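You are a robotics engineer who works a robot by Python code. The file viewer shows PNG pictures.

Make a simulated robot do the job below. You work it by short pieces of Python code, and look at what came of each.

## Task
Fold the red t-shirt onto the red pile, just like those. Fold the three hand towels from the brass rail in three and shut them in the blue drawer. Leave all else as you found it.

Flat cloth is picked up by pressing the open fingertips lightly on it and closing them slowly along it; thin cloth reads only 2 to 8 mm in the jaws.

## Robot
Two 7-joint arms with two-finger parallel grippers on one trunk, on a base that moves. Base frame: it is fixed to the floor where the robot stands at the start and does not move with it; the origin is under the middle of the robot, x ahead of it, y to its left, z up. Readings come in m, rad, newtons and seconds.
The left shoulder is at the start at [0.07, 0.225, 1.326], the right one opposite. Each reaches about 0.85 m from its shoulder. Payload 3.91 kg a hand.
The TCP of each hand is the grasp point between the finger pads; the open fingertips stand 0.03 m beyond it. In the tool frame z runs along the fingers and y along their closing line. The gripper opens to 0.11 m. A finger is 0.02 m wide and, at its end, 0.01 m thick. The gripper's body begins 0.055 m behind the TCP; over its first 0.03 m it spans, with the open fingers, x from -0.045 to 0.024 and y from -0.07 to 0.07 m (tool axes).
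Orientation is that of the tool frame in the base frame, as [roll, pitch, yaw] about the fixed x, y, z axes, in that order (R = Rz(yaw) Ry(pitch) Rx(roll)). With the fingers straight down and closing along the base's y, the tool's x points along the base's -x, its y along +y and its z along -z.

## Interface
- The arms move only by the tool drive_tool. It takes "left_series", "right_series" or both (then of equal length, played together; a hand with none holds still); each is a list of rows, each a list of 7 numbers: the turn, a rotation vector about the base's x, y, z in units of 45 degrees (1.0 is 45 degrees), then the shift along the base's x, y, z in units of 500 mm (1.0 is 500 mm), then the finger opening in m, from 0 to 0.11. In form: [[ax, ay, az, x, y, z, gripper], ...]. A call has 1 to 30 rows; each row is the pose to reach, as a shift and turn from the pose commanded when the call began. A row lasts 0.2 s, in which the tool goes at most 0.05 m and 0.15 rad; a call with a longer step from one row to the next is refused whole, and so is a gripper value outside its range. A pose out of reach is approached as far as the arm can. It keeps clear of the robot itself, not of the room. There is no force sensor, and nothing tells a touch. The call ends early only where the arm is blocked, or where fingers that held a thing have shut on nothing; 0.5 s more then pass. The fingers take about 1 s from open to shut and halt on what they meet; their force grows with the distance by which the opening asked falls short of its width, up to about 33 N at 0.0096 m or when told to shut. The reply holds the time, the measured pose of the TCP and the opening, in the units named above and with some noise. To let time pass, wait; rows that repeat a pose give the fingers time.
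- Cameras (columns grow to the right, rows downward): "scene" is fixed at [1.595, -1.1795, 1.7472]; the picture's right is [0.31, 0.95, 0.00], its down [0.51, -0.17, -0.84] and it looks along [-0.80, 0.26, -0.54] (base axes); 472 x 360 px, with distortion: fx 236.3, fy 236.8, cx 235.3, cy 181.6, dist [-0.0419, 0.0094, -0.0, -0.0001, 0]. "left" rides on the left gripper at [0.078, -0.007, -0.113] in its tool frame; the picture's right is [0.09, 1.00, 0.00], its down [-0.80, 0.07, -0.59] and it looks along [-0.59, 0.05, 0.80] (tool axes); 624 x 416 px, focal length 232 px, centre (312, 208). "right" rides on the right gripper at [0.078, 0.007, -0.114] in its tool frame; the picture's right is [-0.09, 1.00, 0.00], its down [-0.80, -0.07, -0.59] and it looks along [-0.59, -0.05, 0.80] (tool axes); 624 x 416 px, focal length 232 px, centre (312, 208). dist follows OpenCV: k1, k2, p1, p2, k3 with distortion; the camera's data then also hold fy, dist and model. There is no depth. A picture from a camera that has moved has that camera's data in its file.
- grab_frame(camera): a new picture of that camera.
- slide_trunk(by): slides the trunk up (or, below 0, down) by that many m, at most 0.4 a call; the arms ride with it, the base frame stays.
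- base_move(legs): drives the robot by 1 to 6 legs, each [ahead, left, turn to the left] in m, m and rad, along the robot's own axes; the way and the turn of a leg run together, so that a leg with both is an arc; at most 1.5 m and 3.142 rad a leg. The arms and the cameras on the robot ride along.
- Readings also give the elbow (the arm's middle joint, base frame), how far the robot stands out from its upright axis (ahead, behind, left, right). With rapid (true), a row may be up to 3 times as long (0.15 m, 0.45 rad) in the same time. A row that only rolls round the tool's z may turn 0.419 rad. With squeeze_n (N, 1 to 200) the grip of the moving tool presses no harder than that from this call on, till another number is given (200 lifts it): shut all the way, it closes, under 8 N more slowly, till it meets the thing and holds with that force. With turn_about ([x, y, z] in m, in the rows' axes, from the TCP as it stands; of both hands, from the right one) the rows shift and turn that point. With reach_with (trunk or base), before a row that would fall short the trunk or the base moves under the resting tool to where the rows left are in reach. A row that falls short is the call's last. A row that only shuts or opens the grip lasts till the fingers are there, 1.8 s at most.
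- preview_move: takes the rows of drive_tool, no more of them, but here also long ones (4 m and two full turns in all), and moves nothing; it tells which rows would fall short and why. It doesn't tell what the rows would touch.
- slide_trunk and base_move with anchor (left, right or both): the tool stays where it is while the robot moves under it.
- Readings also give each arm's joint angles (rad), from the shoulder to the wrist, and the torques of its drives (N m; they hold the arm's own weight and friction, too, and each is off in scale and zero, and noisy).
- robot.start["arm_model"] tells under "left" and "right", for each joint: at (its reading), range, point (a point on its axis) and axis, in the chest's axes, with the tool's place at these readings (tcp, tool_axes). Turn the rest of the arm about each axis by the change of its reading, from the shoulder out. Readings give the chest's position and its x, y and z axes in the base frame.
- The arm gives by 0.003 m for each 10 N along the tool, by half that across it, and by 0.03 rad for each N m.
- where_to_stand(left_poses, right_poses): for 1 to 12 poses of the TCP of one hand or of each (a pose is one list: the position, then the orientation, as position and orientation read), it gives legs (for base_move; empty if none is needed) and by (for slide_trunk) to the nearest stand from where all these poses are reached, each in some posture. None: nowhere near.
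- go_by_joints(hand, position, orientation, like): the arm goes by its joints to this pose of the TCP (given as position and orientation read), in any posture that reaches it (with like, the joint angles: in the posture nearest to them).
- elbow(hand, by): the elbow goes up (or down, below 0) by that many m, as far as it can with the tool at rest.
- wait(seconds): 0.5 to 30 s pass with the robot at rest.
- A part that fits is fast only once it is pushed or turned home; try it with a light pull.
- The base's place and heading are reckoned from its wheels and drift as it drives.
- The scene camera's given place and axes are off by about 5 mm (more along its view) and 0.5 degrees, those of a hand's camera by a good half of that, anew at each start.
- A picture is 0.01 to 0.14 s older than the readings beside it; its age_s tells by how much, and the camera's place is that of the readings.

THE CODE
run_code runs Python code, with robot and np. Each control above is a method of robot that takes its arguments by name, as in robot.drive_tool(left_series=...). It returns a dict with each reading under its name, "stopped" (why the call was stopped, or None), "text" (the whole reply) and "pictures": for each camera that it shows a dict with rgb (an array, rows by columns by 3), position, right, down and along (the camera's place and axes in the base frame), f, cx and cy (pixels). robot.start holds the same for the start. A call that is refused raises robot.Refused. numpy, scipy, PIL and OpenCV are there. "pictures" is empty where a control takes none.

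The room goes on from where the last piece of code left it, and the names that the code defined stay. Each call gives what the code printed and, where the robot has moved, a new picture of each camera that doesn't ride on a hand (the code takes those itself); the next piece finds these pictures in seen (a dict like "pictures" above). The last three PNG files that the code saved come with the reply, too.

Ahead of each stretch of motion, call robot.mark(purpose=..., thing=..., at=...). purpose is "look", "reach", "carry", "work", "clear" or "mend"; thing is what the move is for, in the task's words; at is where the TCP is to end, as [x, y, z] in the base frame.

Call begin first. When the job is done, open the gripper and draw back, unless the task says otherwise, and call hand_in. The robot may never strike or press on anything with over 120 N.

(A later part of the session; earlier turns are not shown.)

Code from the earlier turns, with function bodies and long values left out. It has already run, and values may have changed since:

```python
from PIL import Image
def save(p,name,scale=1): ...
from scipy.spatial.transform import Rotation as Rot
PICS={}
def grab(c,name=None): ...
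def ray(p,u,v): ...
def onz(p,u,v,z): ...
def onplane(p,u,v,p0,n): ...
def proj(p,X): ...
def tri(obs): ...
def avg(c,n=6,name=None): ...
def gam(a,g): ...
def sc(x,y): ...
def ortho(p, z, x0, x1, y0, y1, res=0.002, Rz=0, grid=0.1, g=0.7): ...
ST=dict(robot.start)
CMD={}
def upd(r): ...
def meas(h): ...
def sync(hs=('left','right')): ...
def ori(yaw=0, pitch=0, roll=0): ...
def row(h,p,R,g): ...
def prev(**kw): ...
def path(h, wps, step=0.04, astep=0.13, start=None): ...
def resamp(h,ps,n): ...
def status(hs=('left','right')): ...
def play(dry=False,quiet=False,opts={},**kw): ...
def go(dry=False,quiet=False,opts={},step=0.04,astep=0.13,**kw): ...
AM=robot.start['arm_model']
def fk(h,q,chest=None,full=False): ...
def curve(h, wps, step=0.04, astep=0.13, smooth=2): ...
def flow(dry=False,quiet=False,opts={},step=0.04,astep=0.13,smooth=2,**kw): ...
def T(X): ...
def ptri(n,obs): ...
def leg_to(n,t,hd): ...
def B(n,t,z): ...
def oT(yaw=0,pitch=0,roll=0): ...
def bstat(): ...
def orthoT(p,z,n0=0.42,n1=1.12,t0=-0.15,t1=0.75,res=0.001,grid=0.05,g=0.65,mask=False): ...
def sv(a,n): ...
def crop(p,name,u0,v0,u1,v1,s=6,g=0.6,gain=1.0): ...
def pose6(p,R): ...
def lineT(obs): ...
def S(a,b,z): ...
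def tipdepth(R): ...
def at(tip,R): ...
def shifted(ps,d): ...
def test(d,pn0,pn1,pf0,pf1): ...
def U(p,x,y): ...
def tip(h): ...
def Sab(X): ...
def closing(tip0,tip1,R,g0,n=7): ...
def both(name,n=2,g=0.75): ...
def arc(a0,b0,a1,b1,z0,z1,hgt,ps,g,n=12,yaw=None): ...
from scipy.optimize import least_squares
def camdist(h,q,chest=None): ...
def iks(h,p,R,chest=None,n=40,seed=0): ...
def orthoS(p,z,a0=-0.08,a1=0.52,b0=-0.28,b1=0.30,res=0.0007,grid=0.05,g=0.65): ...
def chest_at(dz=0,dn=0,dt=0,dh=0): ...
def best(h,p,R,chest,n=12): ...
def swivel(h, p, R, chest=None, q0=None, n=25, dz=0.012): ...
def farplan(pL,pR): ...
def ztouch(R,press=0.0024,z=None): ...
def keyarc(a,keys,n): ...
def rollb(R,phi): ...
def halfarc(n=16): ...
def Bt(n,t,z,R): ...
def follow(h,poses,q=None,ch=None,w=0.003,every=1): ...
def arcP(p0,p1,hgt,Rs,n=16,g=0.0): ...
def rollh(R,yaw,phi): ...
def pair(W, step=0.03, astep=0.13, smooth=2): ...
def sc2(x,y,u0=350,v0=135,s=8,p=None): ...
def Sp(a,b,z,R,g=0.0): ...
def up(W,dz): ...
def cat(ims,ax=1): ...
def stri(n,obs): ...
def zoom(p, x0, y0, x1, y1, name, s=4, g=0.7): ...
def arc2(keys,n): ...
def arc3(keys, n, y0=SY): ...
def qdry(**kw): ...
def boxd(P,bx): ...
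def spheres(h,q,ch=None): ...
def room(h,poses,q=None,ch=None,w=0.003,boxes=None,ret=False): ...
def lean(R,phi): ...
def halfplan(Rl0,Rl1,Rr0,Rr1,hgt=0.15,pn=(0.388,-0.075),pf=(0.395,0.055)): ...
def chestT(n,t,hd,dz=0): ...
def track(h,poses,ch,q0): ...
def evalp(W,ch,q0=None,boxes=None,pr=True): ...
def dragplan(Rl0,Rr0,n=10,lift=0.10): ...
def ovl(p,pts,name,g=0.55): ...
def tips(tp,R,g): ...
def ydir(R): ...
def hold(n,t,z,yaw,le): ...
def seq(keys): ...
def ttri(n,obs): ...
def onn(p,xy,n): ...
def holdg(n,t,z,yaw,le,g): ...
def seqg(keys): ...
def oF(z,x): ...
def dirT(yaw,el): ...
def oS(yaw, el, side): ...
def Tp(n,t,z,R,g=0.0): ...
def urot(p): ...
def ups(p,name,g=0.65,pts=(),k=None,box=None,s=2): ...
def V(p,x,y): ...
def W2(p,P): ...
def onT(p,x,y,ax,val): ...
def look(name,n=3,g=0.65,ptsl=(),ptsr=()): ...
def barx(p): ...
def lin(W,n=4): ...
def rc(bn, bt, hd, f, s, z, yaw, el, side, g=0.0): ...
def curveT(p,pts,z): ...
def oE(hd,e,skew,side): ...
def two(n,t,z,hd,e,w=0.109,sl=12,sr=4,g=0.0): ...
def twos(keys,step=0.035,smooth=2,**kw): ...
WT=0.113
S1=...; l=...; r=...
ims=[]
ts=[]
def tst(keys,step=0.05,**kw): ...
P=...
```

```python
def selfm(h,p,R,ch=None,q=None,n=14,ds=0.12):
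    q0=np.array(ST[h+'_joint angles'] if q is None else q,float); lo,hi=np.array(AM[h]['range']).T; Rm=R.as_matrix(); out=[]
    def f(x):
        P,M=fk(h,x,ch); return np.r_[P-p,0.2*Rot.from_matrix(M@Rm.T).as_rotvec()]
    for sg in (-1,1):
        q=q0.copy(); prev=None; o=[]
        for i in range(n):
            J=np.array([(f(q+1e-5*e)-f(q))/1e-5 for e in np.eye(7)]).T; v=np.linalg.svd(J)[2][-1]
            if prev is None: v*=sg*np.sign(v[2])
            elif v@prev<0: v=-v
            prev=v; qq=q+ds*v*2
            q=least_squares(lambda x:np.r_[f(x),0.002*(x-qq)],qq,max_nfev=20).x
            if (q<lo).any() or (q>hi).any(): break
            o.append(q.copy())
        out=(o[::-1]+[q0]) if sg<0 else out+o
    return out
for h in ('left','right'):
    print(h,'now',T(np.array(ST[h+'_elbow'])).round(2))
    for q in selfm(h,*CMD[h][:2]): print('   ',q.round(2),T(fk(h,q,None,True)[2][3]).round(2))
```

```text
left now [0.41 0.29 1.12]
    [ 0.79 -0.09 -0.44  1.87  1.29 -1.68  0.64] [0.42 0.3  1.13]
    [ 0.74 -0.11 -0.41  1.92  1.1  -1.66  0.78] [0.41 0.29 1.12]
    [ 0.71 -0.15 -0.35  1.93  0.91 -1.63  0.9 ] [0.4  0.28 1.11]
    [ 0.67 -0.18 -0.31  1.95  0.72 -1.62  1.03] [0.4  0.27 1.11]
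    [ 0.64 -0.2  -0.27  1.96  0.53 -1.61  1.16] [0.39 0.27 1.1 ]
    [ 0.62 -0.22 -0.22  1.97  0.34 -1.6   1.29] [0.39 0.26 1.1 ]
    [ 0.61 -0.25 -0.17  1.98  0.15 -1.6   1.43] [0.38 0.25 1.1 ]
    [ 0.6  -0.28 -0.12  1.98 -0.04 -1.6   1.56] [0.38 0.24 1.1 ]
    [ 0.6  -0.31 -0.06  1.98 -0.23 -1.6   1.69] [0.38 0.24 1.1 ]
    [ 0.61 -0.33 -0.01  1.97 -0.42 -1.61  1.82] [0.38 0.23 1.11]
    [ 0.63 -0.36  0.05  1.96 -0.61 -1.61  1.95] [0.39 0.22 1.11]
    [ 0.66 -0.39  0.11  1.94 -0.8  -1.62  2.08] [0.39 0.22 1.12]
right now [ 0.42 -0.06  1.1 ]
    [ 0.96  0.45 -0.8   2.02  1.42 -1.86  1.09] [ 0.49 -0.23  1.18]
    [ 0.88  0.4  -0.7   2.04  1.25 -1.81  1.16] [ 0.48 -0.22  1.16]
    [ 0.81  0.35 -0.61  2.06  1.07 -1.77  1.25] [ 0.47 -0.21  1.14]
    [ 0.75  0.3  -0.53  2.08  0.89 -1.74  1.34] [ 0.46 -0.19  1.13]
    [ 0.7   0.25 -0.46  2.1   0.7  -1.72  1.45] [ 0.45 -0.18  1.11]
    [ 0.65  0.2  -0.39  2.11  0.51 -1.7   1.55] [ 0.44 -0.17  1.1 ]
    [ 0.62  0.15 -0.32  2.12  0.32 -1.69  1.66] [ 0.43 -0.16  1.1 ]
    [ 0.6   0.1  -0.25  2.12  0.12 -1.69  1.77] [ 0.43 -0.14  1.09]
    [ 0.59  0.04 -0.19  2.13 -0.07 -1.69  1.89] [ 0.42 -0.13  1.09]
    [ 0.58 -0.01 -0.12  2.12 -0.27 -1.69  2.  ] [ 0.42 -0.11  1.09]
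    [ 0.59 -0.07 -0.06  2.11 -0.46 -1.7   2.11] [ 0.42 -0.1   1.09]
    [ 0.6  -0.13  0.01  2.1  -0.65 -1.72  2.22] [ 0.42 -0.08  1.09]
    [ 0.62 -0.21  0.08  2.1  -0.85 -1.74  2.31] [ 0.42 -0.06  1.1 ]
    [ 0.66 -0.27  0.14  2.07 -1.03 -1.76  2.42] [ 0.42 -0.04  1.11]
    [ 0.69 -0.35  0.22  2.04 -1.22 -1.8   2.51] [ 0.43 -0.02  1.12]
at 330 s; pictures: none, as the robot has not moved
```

```python
for tc,sl,sr,es in [(0.125,3,8,(-25,-28,-45,-58)),(0.125,0,6,(-25,-28,-45,-58)),(0.125,3,8,(-15,-15,-32,-45)),(0.14,3,8,(-20,-22,-38,-50))]:
    print(tc,sl,sr,es)
    P=tst([(0.76,tc,1.255,0,es[0]),(0.62,tc,1.09,0,es[1]),(0.48,tc,0.94,0,es[2]),(0.47,tc,0.91,0,es[3]),(0.53,tc,0.90,0,-72),(0.60,tc,0.83,0,-88)],w=WT,sl=sl,sr=sr)
```

```text
0.125 3 8 (-25, -28, -45, -58)
16 left hand would fall short: row 8 (row 8: the arm would meet the robot's body; short by 0.046 m and 0.07 rad; another posture of the arm reaches the last pose; with reach_with the robot looks for a place from which the rows are in reach)
right hand would fall short: row 7, 8, 9, 10, 12 (row 7: joint 3, 4, 7 at its end (1 is at the shoulder); short by 0.014 m and 0.0 rad; another posture of the arm reaches the last pose; with reach_with the robot looks for a place from which the rows are in reach)
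0.125 0 6 (-25, -28, -45, -58)
17 left hand would fall short: row 8 (row 8: the arm would meet the robot's body; short by 0.012 m and 0.017 rad; another posture of the arm reaches the last pose; with reach_with the robot looks for a place from which the rows are in reach)
right hand would fall short: row 8, 9, 10, 11 (row 8: joint 3, 7 at its end (1 is at the shoulder); short by 0.025 m and 0.017 rad; another posture of the arm reaches the last pose; with reach_with the robot looks for a place from which the rows are in reach)
0.125 3 8 (-15, -15, -32, -45)
19 left hand would fall short: row 8 (row 8: the arm would meet the robot's body; short by 0.02 m and 0.017 rad; another posture of the arm reaches the last pose; with reach_with the robot looks for a place from which the rows are in reach)
right hand would fall short: row 7, 8, 9, 10, 11, 12, 13, 14, 15, 16, 17 (row 7: the arm would meet the robot's body; short by 0.017 m and 0.0 rad; another posture of the arm reaches the last pose; with reach_with the robot looks for a place from which the rows are in reach)
0.14 3 8 (-20, -22, -38, -50)
18 left hand would fall short: row 8 (row 8: the arm would meet the robot's body; short by 0.006 m and 0.0 rad; another posture of the arm reaches the last pose; with reach_with the robot looks for a place from which the rows are in reach)
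right hand would fall short: row 7, 8, 9, 10, 11, 12, 14 (row 7: joint 3, 7 at its end (1 is at the shoulder); short by 0.037 m and 0.017 rad; another posture of the arm reaches the last pose; with reach_with the robot looks for a place from which the rows are in reach)
at 330 s; pictures: scene
```

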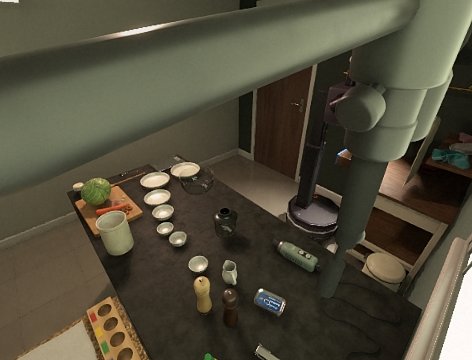

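```python
r_=robot.slide_trunk(by=0.11,anchor='both'); print(r_['stopped']); upd(r_); sync(); status()
for tc,sl,sr,es in [(0.115,6,7,(-28,-30,-45,-58)),(0.125,3,8,(-28,-35,-50,-60))]:
    print(tc,sl,sr,es)
    P=tst([(0.76,tc,1.255,0,es[0]),(0.62,tc,1.09,0,es[1]),(0.48,tc,0.95,0,es[2]),(0.47,tc,0.92,0,es[3]),(0.53,tc,0.90,0,-75),(0.60,tc,0.83,0,-92),(0.65,tc,0.82,0,-85)],w=WT,sl=sl,sr=sr)
```

```text
None
left p [0.5783 0.512  1.2997] err mm [0. 0. 0.] ang [0. 0. 0.] gap 0.0029 elb [0.237, 0.402, 1.136] 
    q [0.625, -0.199, -0.363, 1.937, 1.096, -1.546, 0.682] tau [12.05, -5.03, -0.61, 6.41, -0.76, 0.26, 0.0]
right p [0.6777 0.2985 1.3   ] err mm [0. 0. 0.] ang [0. 0. 0.] gap 0.003 elb [0.399, 0.095, 1.114] 
    q [0.525, -0.127, 0.045, 2.117, -0.878, -1.644, 2.402] tau [15.9, -2.37, -0.5, 5.64, 0.7, 0.72, -0.07]
t 331.4 base [0.0979, 0.1318, 0.539] chest [0.1043, 0.1365, 1.3617] out [0.64, 0.26, 0.29, 0.29]
0.115 6 7 (-28, -30, -45, -58)
17 left hand would fall short: row 1, 2, 3, 4, 5, 6, 7, 8, 9 (row 1: the arm would meet the robot's body; short by 0.022 m and 0.035 rad; another posture of the arm reaches the last pose; with reach_with the robot looks for a place from which the rows are in reach)
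right hand would fall short: row 7, 8, 9, 10, 12 (row 7: joint 3, 7 at its end (1 is at the shoulder); short by 0.05 m and 0.052 rad; another posture of the arm reaches the last pose; with reach_with the robot looks for a place from which the rows are in reach)
0.125 3 8 (-28, -35, -50, -60)
17 left hand would fall short: row 5 (row 5: the arm would meet the robot's body; short by 0.01 m and 0.0 rad; another posture of the arm reaches the last pose; with reach_with the robot looks for a place from which the rows are in reach)
at 332 s; pictures: scene
```

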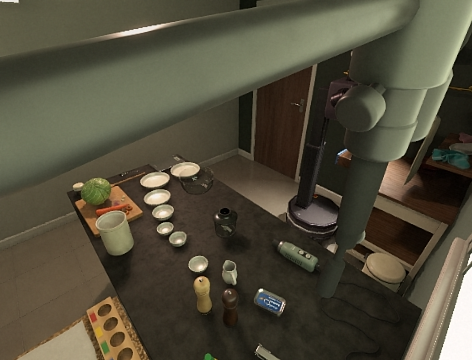

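```python
P=twos([(0.768,0.125,1.285,0,-20)],w=WT,step=0.02,sl=1,sr=7)
t=qdry(**P);print(len(P['left']),t)
if 'fall short' not in t:
    play(**P)
    r_=robot.slide_trunk(by=0.075,anchor='both'); print(r_['stopped']); upd(r_); sync(); status(); bstat()
    for tc,sl,sr,es in [(0.125,1,7,(-22,-30,-45,-58)),(0.125,3,7,(-24,-35,-50,-60)),(0.125,5,7,(-20,-25,-40,-55))]:
        print(tc,sl,sr,es)
        P=tst([(0.76,tc,1.255,0,es[0]),(0.62,tc,1.09,0,es[1]),(0.48,tc,0.95,0,es[2]),(0.47,tc,0.92,0,es[3]),(0.53,tc,0.90,0,-75),(0.60,tc,0.83,0,-90),(0.65,tc,0.82,0,-82)],w=WT,sl=sl,sr=sr)
```

```text
3 left hand would fall short: row 1 (row 1: the arm would meet the robot's body; short by 0.003 m and 0.052 rad; another posture of the arm reaches the last pose; with reach_with the robot looks for a place from which the rows are in reach)
at 332 s; pictures: scene
```

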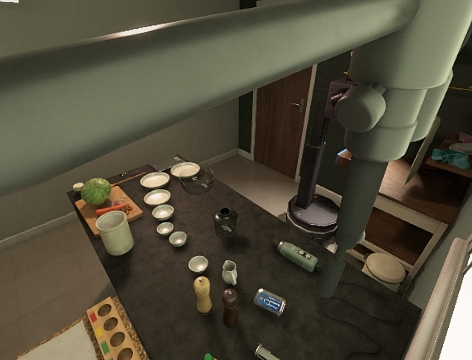

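```python
P=twos([(0.768,0.122,1.285,0,-32),(0.768,0.125,1.285,0,-21)],w=WT,step=0.02,sl=1,sr=7,smooth=0.7)
t=qdry(**P);print(len(P['left']),t)
if 'fall short' not in t:
    play(**P)
    r_=robot.slide_trunk(by=0.075,anchor='both'); print(r_['stopped']); upd(r_); sync(); status(); bstat()
    for tc,sl,sr,es in [(0.125,1,7,(-22,-30,-45,-58)),(0.125,3,7,(-24,-35,-50,-60)),(0.125,5,7,(-20,-25,-40,-55))]:
        print(tc,sl,sr,es)
        P=tst([(0.76,tc,1.255,0,es[0]),(0.62,tc,1.09,0,es[1]),(0.48,tc,0.95,0,es[2]),(0.47,tc,0.92,0,es[3]),(0.53,tc,0.90,0,-75),(0.60,tc,0.83,0,-90),(0.65,tc,0.82,0,-82)],w=WT,sl=sl,sr=sr)
```

```text
3 every row is in reach
left p [0.5699 0.5266 1.2969] err mm [ 0.  -2.3  1.2] ang [-0.     0.004  0.001] gap 0.0029 elb [0.197, 0.403, 1.107] 
    q [0.478, -0.119, -0.456, 2.035, 0.925, -1.23, 0.908] tau [10.75, -6.28, 0.42, 7.14, -1.01, 0.62, -0.11]
right p [0.6677 0.3199 1.2958] err mm [ 0.4 -0.5  0.1] ang [-0.002  0.     0.001] gap 0.003 elb [0.479, -0.039, 1.141] 
    q [0.578, 0.429, -0.349, 2.166, -0.714, -1.365, 2.847] tau [15.6, 0.23, 7.07, 4.79, 1.34, 0.36, -0.04]
t 334.7 base [0.0979, 0.1318, 0.539] chest [0.1041, 0.136, 1.3616] out [0.64, 0.26, 0.29, 0.42]
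None
left p [0.5696 0.5259 1.2971] err mm [0. 0. 0.] ang [0. 0. 0.] gap 0.0029 elb [0.194, 0.391, 1.11] 
    q [0.449, -0.15, -0.438, 2.037, 0.906, -1.203, 0.888] tau [10.6, -6.24, -0.2, 7.12, -1.01, 0.73, -0.07]
right p [0.6668 0.3192 1.2965] err mm [0. 0. 0.] ang [0. 0. 0.] gap 0.003 elb [0.482, -0.049, 1.151] 
    q [0.578, 0.468, -0.38, 2.169, -0.677, -1.351, 2.859] tau [15.84, 0.64, 7.52, 4.61, 1.13, 0.5, 0.0]
t 335.6 base [0.0979, 0.1318, 0.539] chest [0.104, 0.1352, 1.3679] out [0.64, 0.26, 0.29, 0.43]
base T [0.1444 0.0781 0.    ] 5.882425157551374
left T [0.7385 0.2359 1.2971] elbow T [0.3411 0.2724 1.11  ]
right T [0.7392 0.0075 1.2965] elbow T [ 0.4161 -0.2481  1.151 ]
0.125 1 7 (-22, -30, -45, -58)
17 right hand would fall short: row 6, 7, 8, 9, 10 (row 6: joint 3, 7 at its end (1 is at the shoulder); short by 0.013 m and 0.0 rad; another posture of the arm reaches the last pose; with reach_with the robot looks for a place from which the rows are in reach)
0.125 3 7 (-24, -35, -50, -60)
16 every row is in reach
0.125 5 7 (-20, -25, -40, -55)
18 every row is in reach
at 337 s; pictures: scene
```

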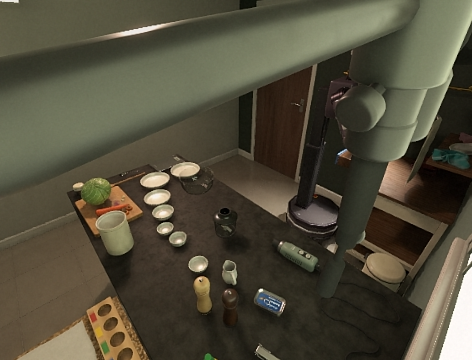

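```python
r_=robot.base_move(legs=[leg_to(0.11,0.08,5)]); print(r_['stopped']); upd(r_); sync(); bstat()
TC=0.125
lay=[(0.733,TC,1.25,0,-22),(0.70,TC,1.205,0,-26),(0.575,TC,1.085,0,-36),(0.445,TC,0.955,0,-50)]
arc=[(0.435,TC,0.925,0,-60),(0.49,TC,0.905,0,-75),(0.552,TC,0.83,0,-90),(0.60,TC,0.82,0,-82)]
P=tst(lay+arc,w=WT,sl=3,sr=7)
P1=tst(lay,step=0.035,w=WT,sl=3,sr=7)
```

```text
None
base T [0.1105 0.0813 0.    ] 4.7938053468028095
left T [0.7039 0.2289 1.2985] elbow T [0.311 0.293 1.108]
right T [0.7012 0.0004 1.2976] elbow T [ 0.376  -0.2514  1.152 ]
17 every row is in reach
13 right hand would fall short: row 13 (row 13: joint 3, 7 at its end (1 is at the shoulder); short by 0.035 m and 0.035 rad; another posture of the arm reaches the last pose; with reach_with the robot looks for a place from which the rows are in reach)
at 339 s; pictures: scene
```

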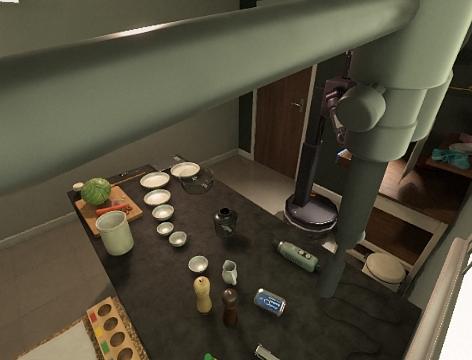

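```python
for sl,sr,de in [(4,3,0),(6,1,0),(4,3,8),(6,4,8),(4,4,-8)]:
    lay=[(0.733,TC,1.25,0,-22),(0.70,TC,1.205,0,-26+de/2),(0.575,TC,1.085,0,-36+de),(0.445,TC,0.955,0,-50+de)]
    arc=[(0.435,TC,0.925,0,-60+de),(0.49,TC,0.905,0,-75),(0.552,TC,0.83,0,-90),(0.60,TC,0.82,0,-82)]
    print(sl,sr,de); P1=tst(lay,step=0.035,w=WT,sl=sl,sr=sr); P=tst(lay+arc,step=0.035,w=WT,sl=sl,sr=sr)
```

```text
4 3 0
13 right hand would fall short: row 13 (row 13: joint 3, 7 at its end (1 is at the shoulder); short by 0.024 m and 0.017 rad; another posture of the arm reaches the last pose; with reach_with the robot looks for a place from which the rows are in reach)
21 every row is in reach
6 1 0
13 every row is in reach
21 every row is in reach
4 3 8
13 right hand would fall short: row 8, 9, 10, 11, 12, 13 (row 8: joint 3, 7 at its end (1 is at the shoulder); short by 0.02 m and 0.017 rad; another posture of the arm reaches the last pose; with reach_with the robot looks for a place from which the rows are in reach)
22 right hand would fall short: row 8, 9, 10, 11, 12, 13, 14 (row 8: joint 3, 7 at its end (1 is at the shoulder); short by 0.02 m and 0.017 rad; another posture of the arm reaches the last pose; with reach_with the robot looks for a place from which the rows are in reach)
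6 4 8
13 right hand would fall short: row 8, 9, 10, 11, 12, 13 (row 8: joint 3, 7 at its end (1 is at the shoulder); short by 0.021 m and 0.017 rad; another posture of the arm reaches the last pose; with reach_with the robot looks for a place from which the rows are in reach)
22 right hand would fall short: row 8, 9, 10, 11, 12, 13, 14 (row 8: joint 3, 7 at its end (1 is at the shoulder); short by 0.021 m and 0.017 rad; another posture of the arm reaches the last pose; with reach_with the robot looks for a place from which the rows are in reach)
4 4 -8
13 every row is in reach
21 every row is in reach
at 343 s; pictures: scene
```

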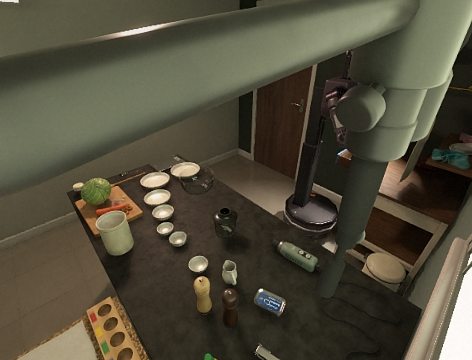

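```python
sl,sr,de=5,2,-6
lay=[(0.733,TC,1.25,0,-23),(0.70,TC,1.205,0,-26+de/2),(0.575,TC,1.085,0,-36+de),(0.445,TC,0.955,0,-50+de)]
P1=twos(lay,step=0.03,w=WT,sl=sl,sr=sr); t=qdry(**P1); print(len(P1['left']),t)
if 'fall short' not in t:
    robot.mark(purpose='work',thing='beige hand towel (lay out and fold in three)',at=[float(x) for x in P1['left'][-1][0]])
    play(**P1); bstat(); l,r=look('t6',3,0.8); S1=avg('scene',3); crop(S1,'c.png',370,135,472,225,s=8,g=0.7)
```

```text
15 every row is in reach
left p [0.2889 0.4023 0.9777] err mm [ 2.4  3.2 -2.1] ang [-0.001  0.003  0.   ] gap 0.0027 elb [-0.173, 0.371, 1.135] 
    q [-0.641, 0.41, -0.442, 2.372, 0.33, -1.038, 1.723] tau [-0.58, 0.07, 0.32, 10.48, 0.06, 0.44, -0.06]
right p [0.3867 0.1917 0.9779] err mm [ 3.2  0.8 -2. ] ang [-0.    -0.002 -0.001] gap 0.0029 elb [0.489, -0.136, 1.23] 
    q [0.916, 0.827, -2.07, 2.335, 0.527, -1.464, 3.023] tau [8.21, 1.27, 6.62, 6.93, 0.74, 0.08, -0.05]
t 348.4 base [0.0659, 0.1205, 0.52] chest [0.0695, 0.1221, 1.3683] out [0.36, 0.26, 0.41, 0.51]
base T [0.1107 0.0814 0.    ] 4.7938053468028095
left T [0.4319 0.2425 0.9777] elbow T [0.     0.4094 1.135 ]
right T [0.4315 0.0103 0.9779] elbow T [ 0.3857 -0.3299  1.23  ]
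at 349 s; pictures: scene, a.png, b.png, c.png
```

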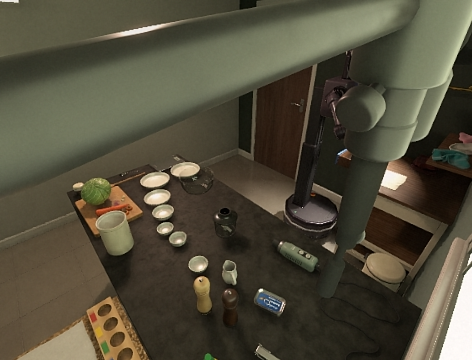

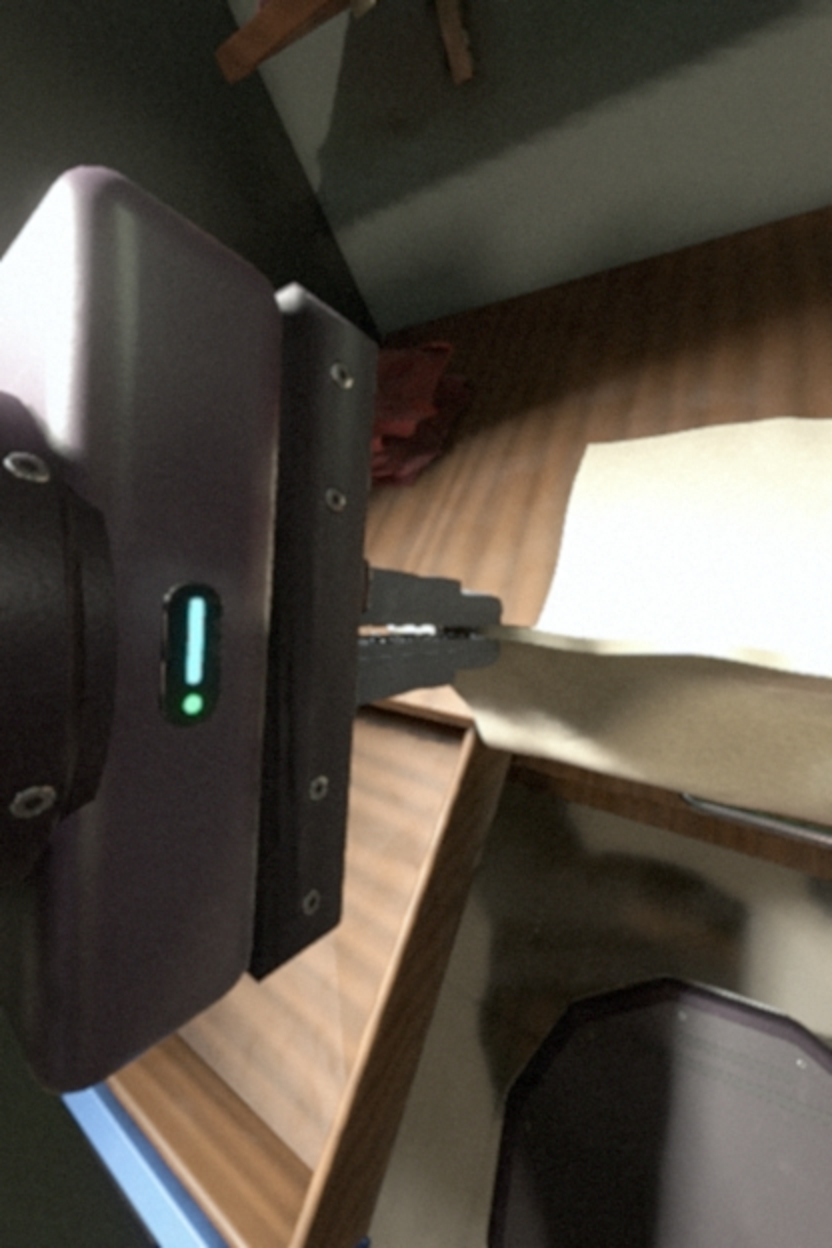

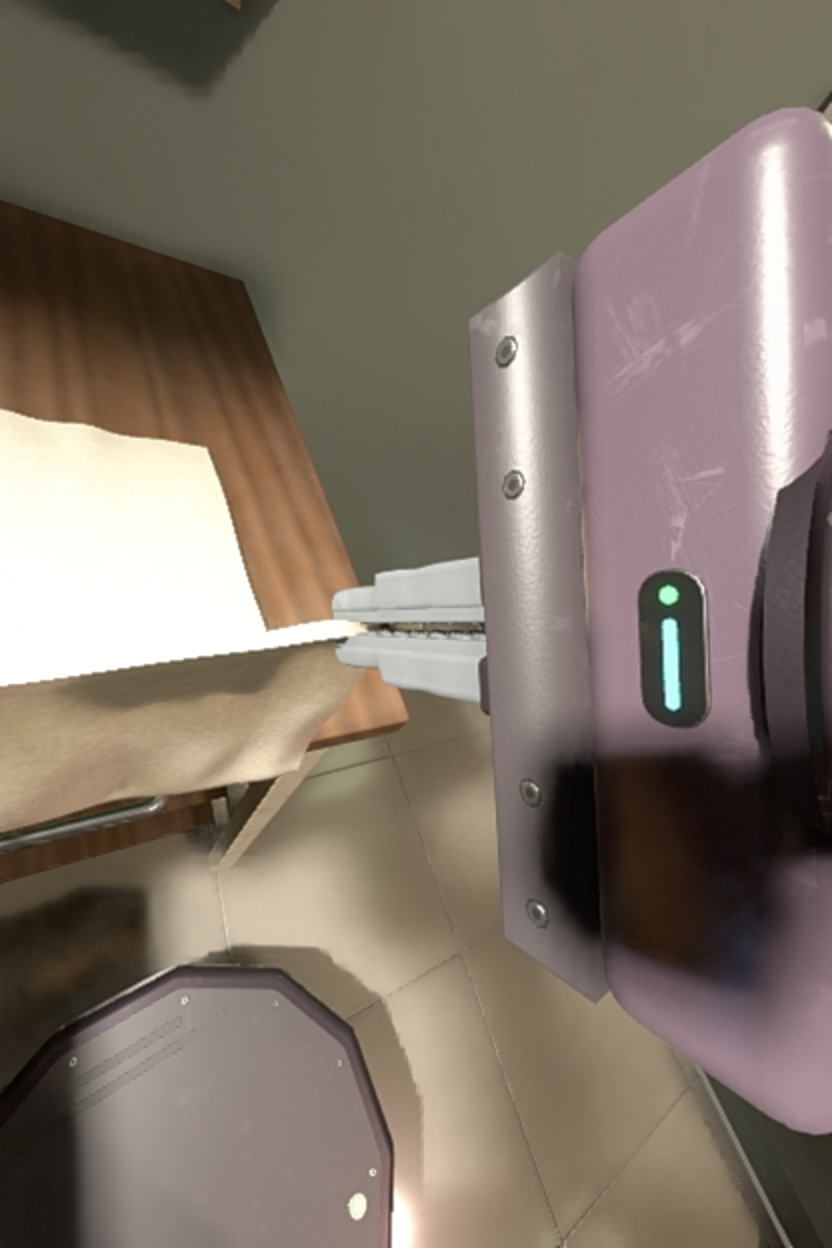

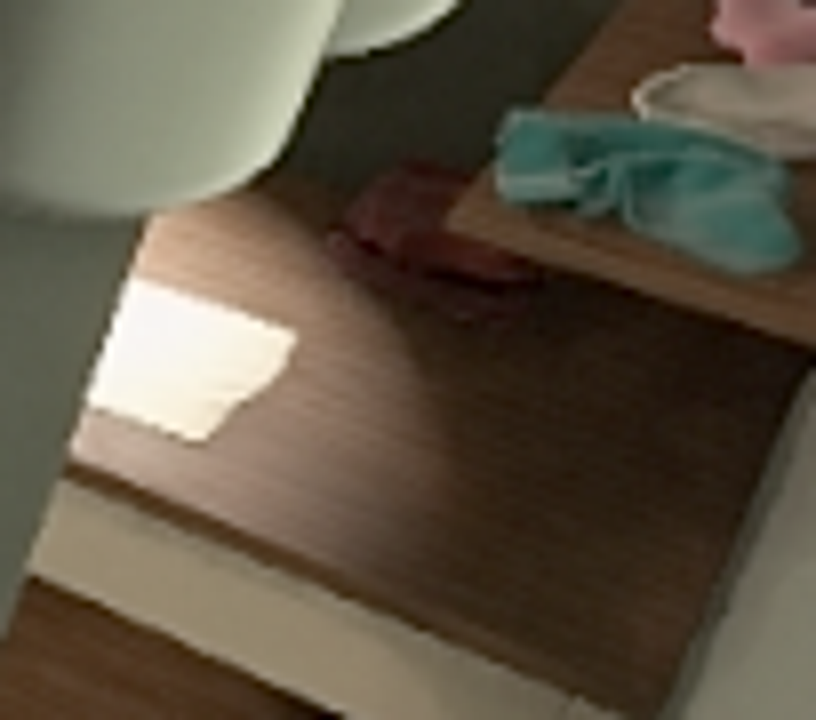

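```python
print('A end L',[onT(l,*xy,'z',0.803)[:2].round(3).tolist() for xy in [(588,444),(680,433),(785,418),(830,420)]],'side',onT(l,537,625,'z',0.803)[:2])
print('A end R',[onT(r,*xy,'z',0.803)[:2].round(3).tolist() for xy in [(0,409),(75,424),(140,438),(208,447)]],'side',onT(r,267,630,'z',0.803)[:2])
print('table corner',onT(r,408,717,'z',0.80),'far corner',onT(r,244,281,'z',0.80),'front edge',onT(r,312,742,'z',0.80),onT(l,385,701,'z',0.80),onT(l,470,719,'z',0.80))
print('bulge',onT(r,298,768,'z',0.82),onT(l,482,742,'z',0.82))
print('drawer: wall top',onT(l,470,732,'z',0.762),onT(l,303,1246,'z',0.762),'floor front',onT(l,175,1040,'z',0.682),onT(l,312,1172,'z',0.682))
ups(l,'a.png',box=(340,650,640,850),s=4,g=0.6);
```

```text
A end L [[0.737, 0.273], [0.738, 0.201], [0.742, 0.134], [0.734, 0.109]] side [0.5429 0.2724]
A end R [[0.743, 0.127], [0.737, 0.085], [0.729, 0.044], [0.728, -0.006]] side [ 0.5403 -0.0113]
table corner [ 0.4577 -0.0933  0.8   ] far corner [ 1.0728 -0.1102  0.8   ] front edge [ 0.4567 -0.0201  0.8   ] [0.4655 0.3706 0.8   ] [0.4656 0.3003 0.8   ]
bulge [ 0.4381 -0.0006  0.82  ] [0.4463 0.2794 0.82  ]
drawer: wall top [0.4685 0.3141 0.762 ] [0.1928 0.3153 0.762 ] floor front [0.1778 0.5173 0.682 ] [0.1773 0.3605 0.682 ]
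at 349 s; pictures: a.png
```

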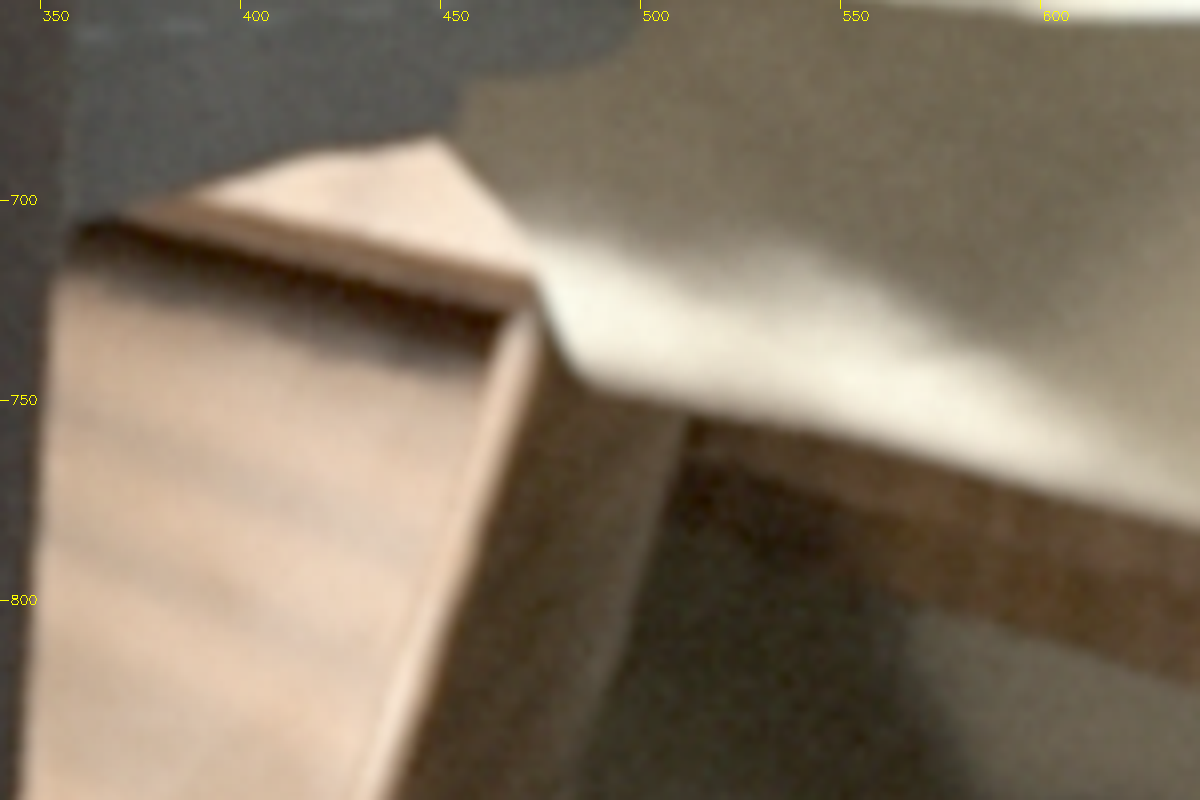

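```python
TC=0.131
arc=[(0.45,0.127,0.93,0,-63),(0.485,TC,0.908,0,-73),(0.52,TC,0.872,-1,-84),(0.540,TC,0.822,-1,-92)]
rel=[(0.548,TC,0.818,-1,-92,dict(g=0.016)),(0.565,TC,0.816,-1,-92,dict(g=0.03)),(0.59,TC,0.818,-1,-90,dict(g=0.036)),(0.63,TC,0.845,-1,-85,dict(g=0.04)),(0.70,TC,0.85,-1,-80,dict(g=0.04)),(0.722,TC,0.803,-1,-80,dict(g=0.04))]
P=tst(arc,step=0.02,w=WT,sl=5,sr=2)
P2=tst(arc+rel,step=0.03,w=WT,sl=5,sr=2)
```

```text
10 every row is in reach
15 every row is in reach
at 349 s; pictures: scene
```

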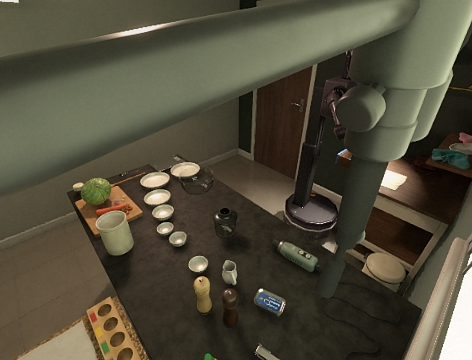

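```python
play(**P); bstat(); l,r=look('t7',3,1.0)
```

```text
left p [0.3912 0.4566 0.8494] err mm [ 3.2  3.6 -2.5] ang [-0.002  0.001  0.002] gap 0.0029 elb [0.055, 0.338, 1.071] 
    q [0.03, -0.094, -0.131, 1.499, 0.007, -1.571, 1.595] tau [7.46, -4.06, -1.05, 9.42, -0.09, -0.1, -0.14]
right p [0.4861 0.2441 0.8493] err mm [ 4.7  0.9 -2.7] ang [-0.005  0.002  0.003] gap 0.0029 elb [0.243, -0.015, 1.069] 
    q [-0.017, -0.042, -0.33, 1.553, 0.293, -1.569, 1.71] tau [9.14, -3.97, -0.6, 8.15, -0.18, -0.2, -0.07]
t 351.9 base [0.0659, 0.1205, 0.52] chest [0.0707, 0.123, 1.3684] out [0.51, 0.26, 0.28, 0.28]
base T [0.1107 0.0814 0.    ] 4.7938053468028095
left T [0.5475 0.2485 0.8494] elbow T [0.1927 0.2831 1.071 ]
right T [0.5437 0.0158 0.8493] elbow T [ 0.2139 -0.1163  1.069 ]
at 352 s; pictures: scene, a.png, b.png
```

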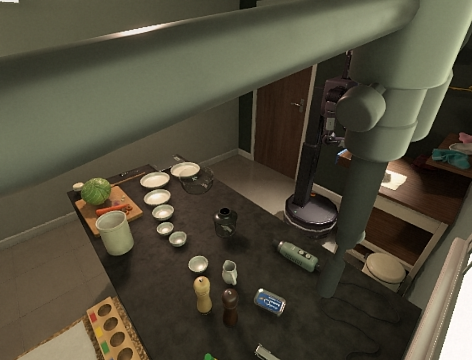

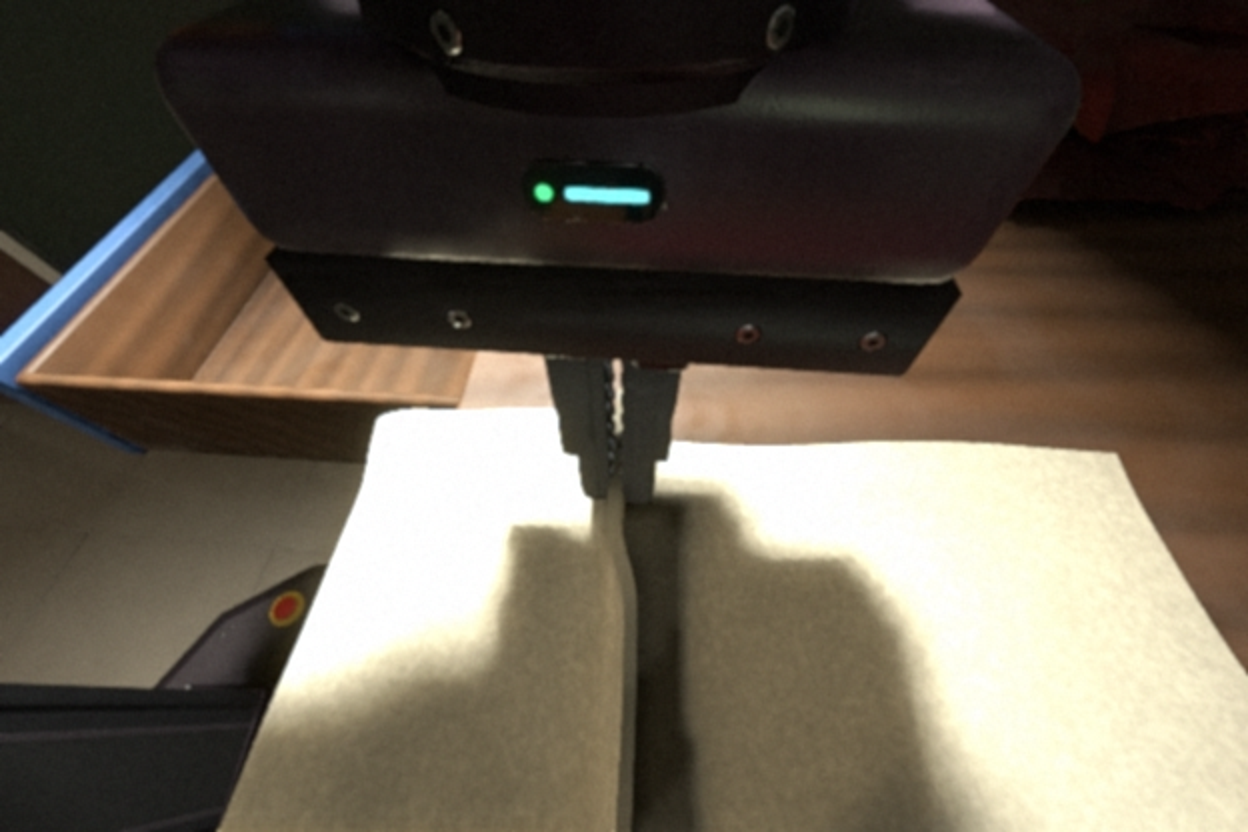

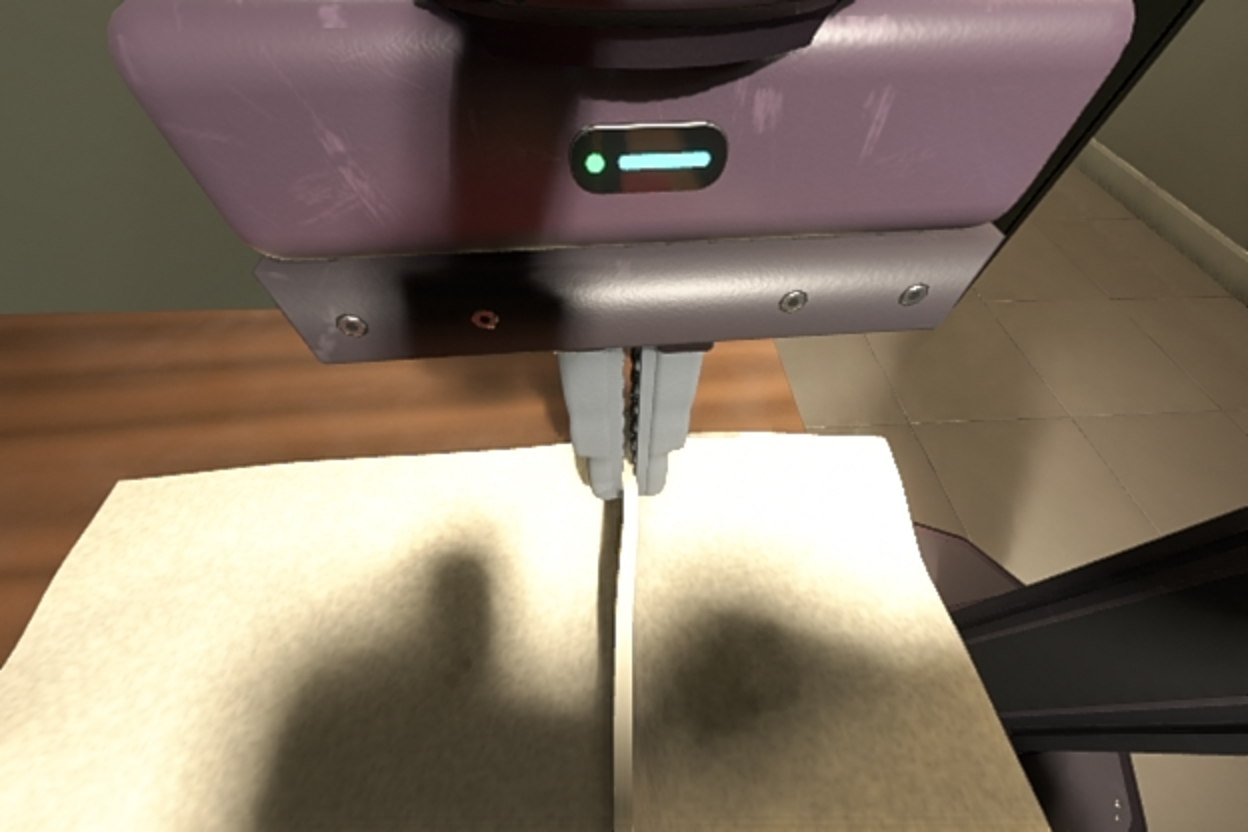

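```python
sync()
print('apex',[onT(l,*xy,'z',0.812)[:2].round(3).tolist() for xy in [(372,435),(310,620),(222,828)]],[onT(r,*xy,'z',0.812)[:2].round(3).tolist() for xy in [(888,440),(930,580),(1058,828)]])
print('A corners',onT(l,1116,454,'z',0.805),onT(r,118,482,'z',0.805),'A edge',onT(l,1246,675,'z',0.805),onT(r,2,668,'z',0.805))
ttri('A left',[V(l,1116,454),V(PICS['Lt6'],588,444)]);ttri('A right',[V(r,118,482),V(PICS['Rt6'],208,447)])
print('table edge',onT(l,462,400,'z',0.80),onT(r,805,428,'z',0.80),T(tip('left')),T(tip('right')))
rel=[(0.551,TC,0.817,-1,-92,dict(g=0.018)),(0.565,TC,0.815,-1,-92,dict(g=0.03)),(0.595,TC,0.815,-1,-90,dict(g=0.036))]
P=twos(rel,step=0.008,smooth=0.7,w=WT,sl=5,sr=2)
robot.mark(purpose='clear',thing='beige hand towel',at=[float(x) for x in P['left'][-1][0]])
play(**P,quiet=True)
P=twos([(0.63,TC,0.84,-1,-87),(0.712,0.133,0.84,-1.5,-84)],step=0.03,w=WT,sl=5,sr=2,g=0.04)
t=qdry(**P);print(t)
if 'fall short' not in t:
    robot.mark(purpose='reach',thing='beige hand towel (far corners)',at=[float(x) for x in P['left'][-1][0]])
    play(**P); l,r=look('t8',3,1.0)
```

```text
apex [[0.444, 0.263], [0.449, 0.195], [0.447, 0.144]] [[0.435, 0.005], [0.444, 0.058], [0.441, 0.121]]
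A corners [0.7284 0.2721 0.805 ] [ 0.7247 -0.0039  0.805 ] A edge [0.7317 0.2001 0.805 ] [0.7274 0.0559 0.805 ]
A left [0.719 0.268 0.815] [[-1.2, 1.2], [0.5, -0.4]]
A right [ 0.729 -0.006  0.802] [[0.7, 0.5], [-0.3, -0.2]]
table edge [0.4705 0.2883 0.8   ] [ 0.4594 -0.0109  0.8   ] [0.5464 0.2458 0.8195] [0.5426 0.0167 0.8193]
every row is in reach
left p [0.5395 0.5257 0.8696] err mm [-0.6 -0.5 -0.1] ang [-0.     0.     0.004] gap 0.0398 elb [0.182, 0.396, 1.122] 
    q [0.529, -0.145, -0.063, 0.915, 0.03, -1.344, 1.548] tau [13.1, -4.19, -1.76, 9.99, -0.08, -0.03, -0.12]
right p [0.6321 0.3153 0.8703] err mm [ 0.4 -0.3  0.5] ang [ 0.003  0.001 -0.006] gap 0.0395 elb [0.34, 0.07, 1.106] 
    q [0.422, -0.134, -0.178, 1.065, 0.251, -1.384, 1.656] tau [16.73, -3.21, -0.8, 9.3, -0.12, 0.04, -0.02]
t 356.6 base [0.0659, 0.1205, 0.52] chest [0.0727, 0.1242, 1.3683] out [0.66, 0.26, 0.29, 0.29]
at 357 s; pictures: scene, a.png, b.png
```

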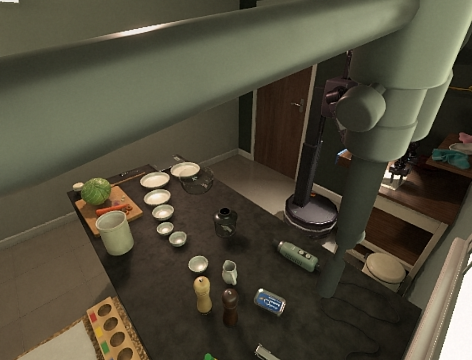

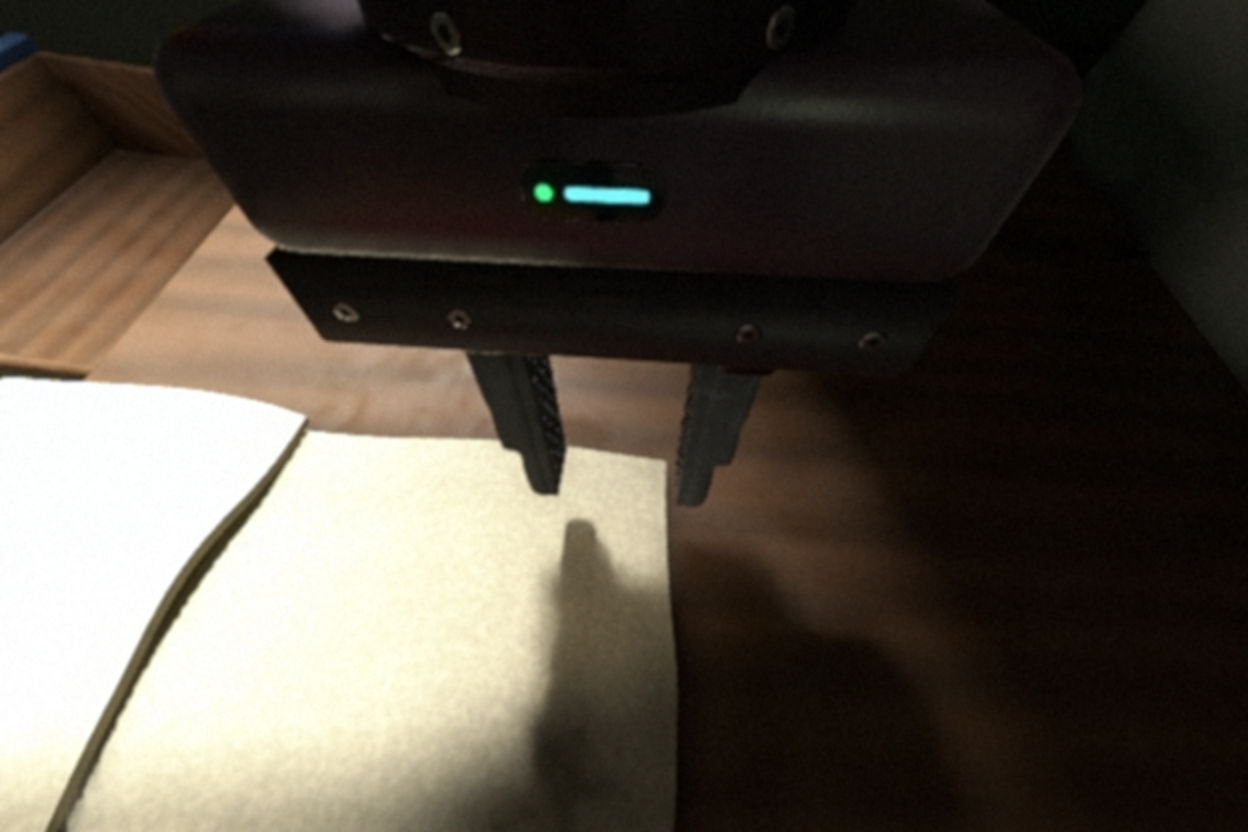

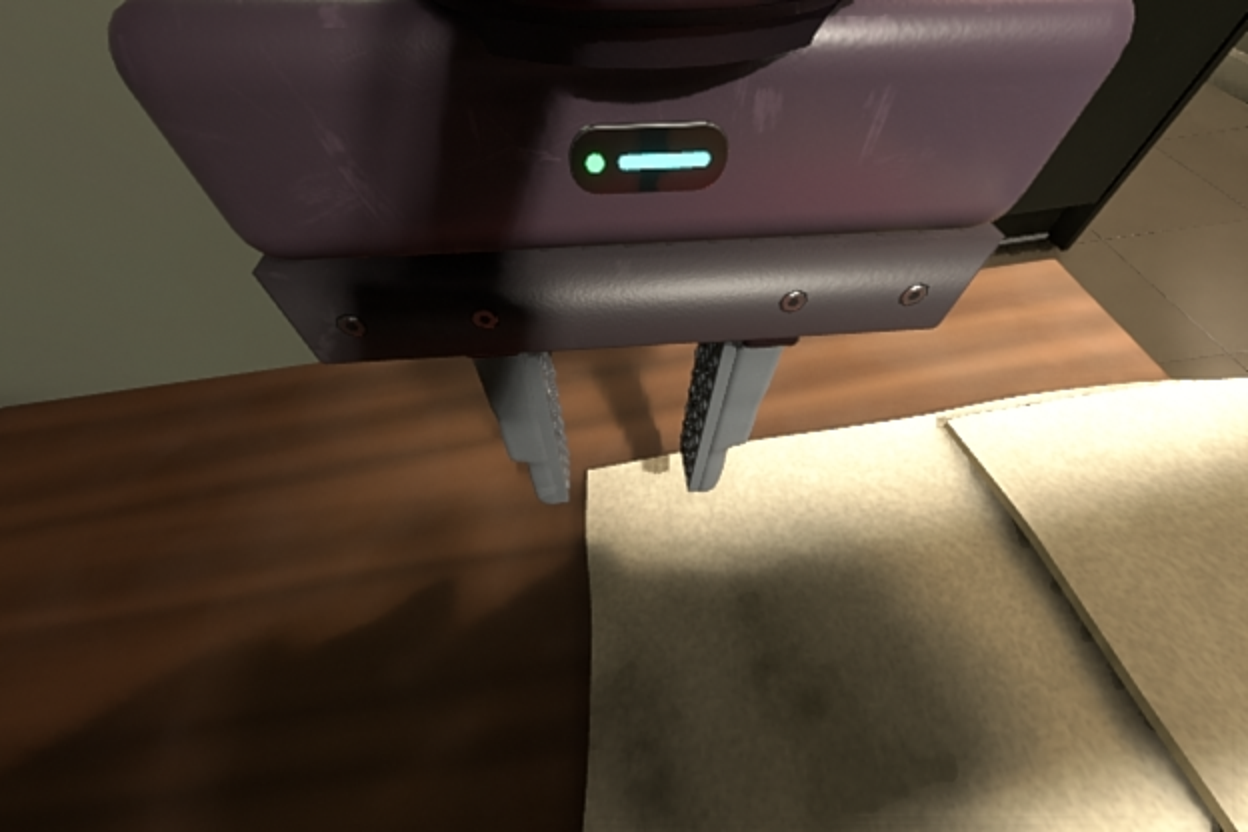

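```python
print('B edge',[onT(l,*xy,'z',0.809)[:2].round(3).tolist() for xy in [(305,417),(180,575),(50,828)]],[onT(r,*xy,'z',0.809)[:2].round(3).tolist() for xy in [(945,420),(1080,600),(1232,828)]])
print('A edge',[onT(l,*xy,'z',0.805)[:2].round(3).tolist() for xy in [(666,461),(668,540),(677,670),(676,828)]],[onT(r,*xy,'z',0.805)[:2].round(3).tolist() for xy in [(587,470),(586,530),(591,620),(586,828)]])
ttri('A left',[V(l,666,461),V(PICS['Lt7'],1116,454)]);ttri('A right',[V(r,587,470),V(PICS['Rt7'],118,482)])
ttri('drawer floor corner',[V(l,116,149),V(PICS['Ld4'],0,0)]) if False else None
print('drawer front-left top',onT(l,45,54,'z',0.762),'floor',onT(l,116,149,'z',0.682),'table corner R',onT(r,1056,258,'z',0.80))
```

```text
B edge [[0.58, 0.273], [0.565, 0.207], [0.567, 0.141]] [[0.572, -0.0], [0.565, 0.074], [0.563, 0.132]]
A edge [[0.735, 0.272], [0.736, 0.236], [0.74, 0.191], [0.74, 0.148]] [[0.726, -0.005], [0.729, 0.023], [0.729, 0.057], [0.735, 0.114]]
A left [0.736 0.276 0.797] [[0.0, 0.5], [-0.1, -0.6]]
A right [ 0.726 -0.005  0.804] [[0.0, -0.4], [-0.1, 0.5]]
drawer front-left top [0.2023 0.6148 0.762 ] floor [0.1976 0.6123 0.682 ] table corner R [ 0.4595 -0.0926  0.8   ]
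at 357 s; pictures: none, as the robot has not moved
```

```python
kw=dict(w=0.114,sl=4,sr=3)
def pinchA(nA,tc,hd,e=-92,g=0.038,inner=0.028,z=0.7998):
    nc=nA-inner+g/2
    dn=[(nc,tc,z+0.014,hd,e,dict(g=g)),(nc,tc,z,hd,e,dict(g=g))]
    cl=[(nc-(g/2-0.004)*s,tc,z,hd,e,dict(g=g*(1-s))) for s in np.linspace(0,1,7)[1:]]
    return dn,cl,nc-(g/2-0.004)
def rows(keys,**kw):
    hs=[two(*k[:5],**{**kw,**(k[5] if len(k)>5 else {})}) for k in keys]; return {h:[x[h] for x in hs] for h in ('left','right')}
TC=0.1335;HD=-1.8
dn,cl,nj=pinchA(0.7315,TC,HD)
def arcA(n0,n1,z0,z1,hgt,e0,e1,tc,hd,k=11):
    return [(n0+(n1-n0)*(1-np.cos(np.pi*s))/2,tc,z0+(z1-z0)*s+hgt*np.sin(np.pi*s),hd,e0+(e1-e0)*s) for s in np.linspace(0,1,k+1)[1:]]
A_=arcA(nj,0.478,0.80,0.835,0.095,-92,-35,TC,HD)
P=twos(dn,step=0.014,smooth=1,**kw); C=rows(cl,**kw); A=rows(A_,**kw)
print(qdry(**{h:P[h]+C[h][-1:]+A[h] for h in P})); room('left',P['left']);room('right',P['right'])
```

```text
left hand would fall short: row 4 (row 4: the arm is stretched; short by 0.011 m and 0.017 rad; another posture of the arm reaches the last pose; with reach_with the robot looks for a place from which the rows are in reach)
left {}
right {'table': (0.079, 'hand', 3)}
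at 357 s; pictures: scene
```

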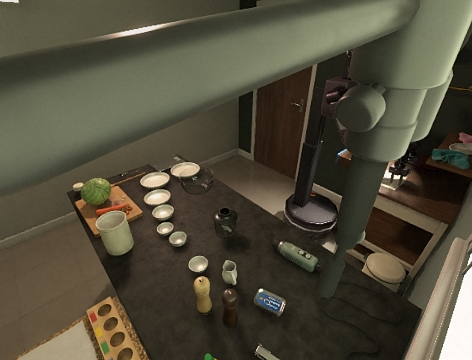

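```python
r_=robot.slide_trunk(by=-0.025); upd(r_); sync()
P=twos(dn,step=0.01,smooth=1,**kw)
t=qdry(**{h:P[h]+C[h][-1:]+A[h] for h in P}); print(T(tip('left')),t)
if 'fall short' not in t:
    play(**P); play(**C); l,r=look('t9',2,1.0)
```

```text
[0.7146 0.2454 0.8157] every row is in reach
left p [0.5553 0.5337 0.8325] err mm [1.7 0.2 2.8] ang [ 0.004  0.008 -0.005] gap 0.0374 elb [0.244, 0.432, 1.166] 
    q [0.864, -0.147, -0.051, 0.347, -0.023, -1.255, 1.613] tau [12.67, -2.75, -0.56, 6.08, 0.08, 0.43, -0.17]
right p [0.6452 0.3213 0.8325] err mm [0.3 0.8 2.8] ang [ 0.002 -0.001  0.007] gap 0.0395 elb [0.378, 0.099, 1.114] 
    q [0.616, -0.164, -0.068, 0.749, 0.18, -1.389, 1.658] tau [16.69, -3.02, -0.44, 6.1, -0.16, -0.04, -0.02]
t 358.9 base [0.0659, 0.1204, 0.52] chest [0.0711, 0.1231, 1.3436] out [0.69, 0.26, 0.29, 0.29]
left p [0.5422 0.5272 0.8335] err mm [2.2 0.1 3.8] ang [ 0.005 -0.006 -0.007] gap 0.0034 elb [0.217, 0.418, 1.131] 
    q [0.707, -0.14, -0.066, 0.611, -0.028, -1.353, 1.613] tau [11.31, -2.05, -0.25, 5.81, 0.01, -0.35, -0.12]
right p [0.6322 0.3155 0.8337] err mm [0.9 1.3 4. ] ang [ 0.009 -0.005  0.003] gap 0.0029 elb [0.361, 0.089, 1.099] 
    q [0.536, -0.162, -0.091, 0.873, 0.201, -1.424, 1.651] tau [15.22, -2.64, -0.02, 5.8, -0.02, -0.25, -0.06]
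t 360.7 base [0.066, 0.1205, 0.52] chest [0.0713, 0.1233, 1.3434] out [0.68, 0.26, 0.29, 0.29]
at 361 s; pictures: scene, a.png, b.png
```

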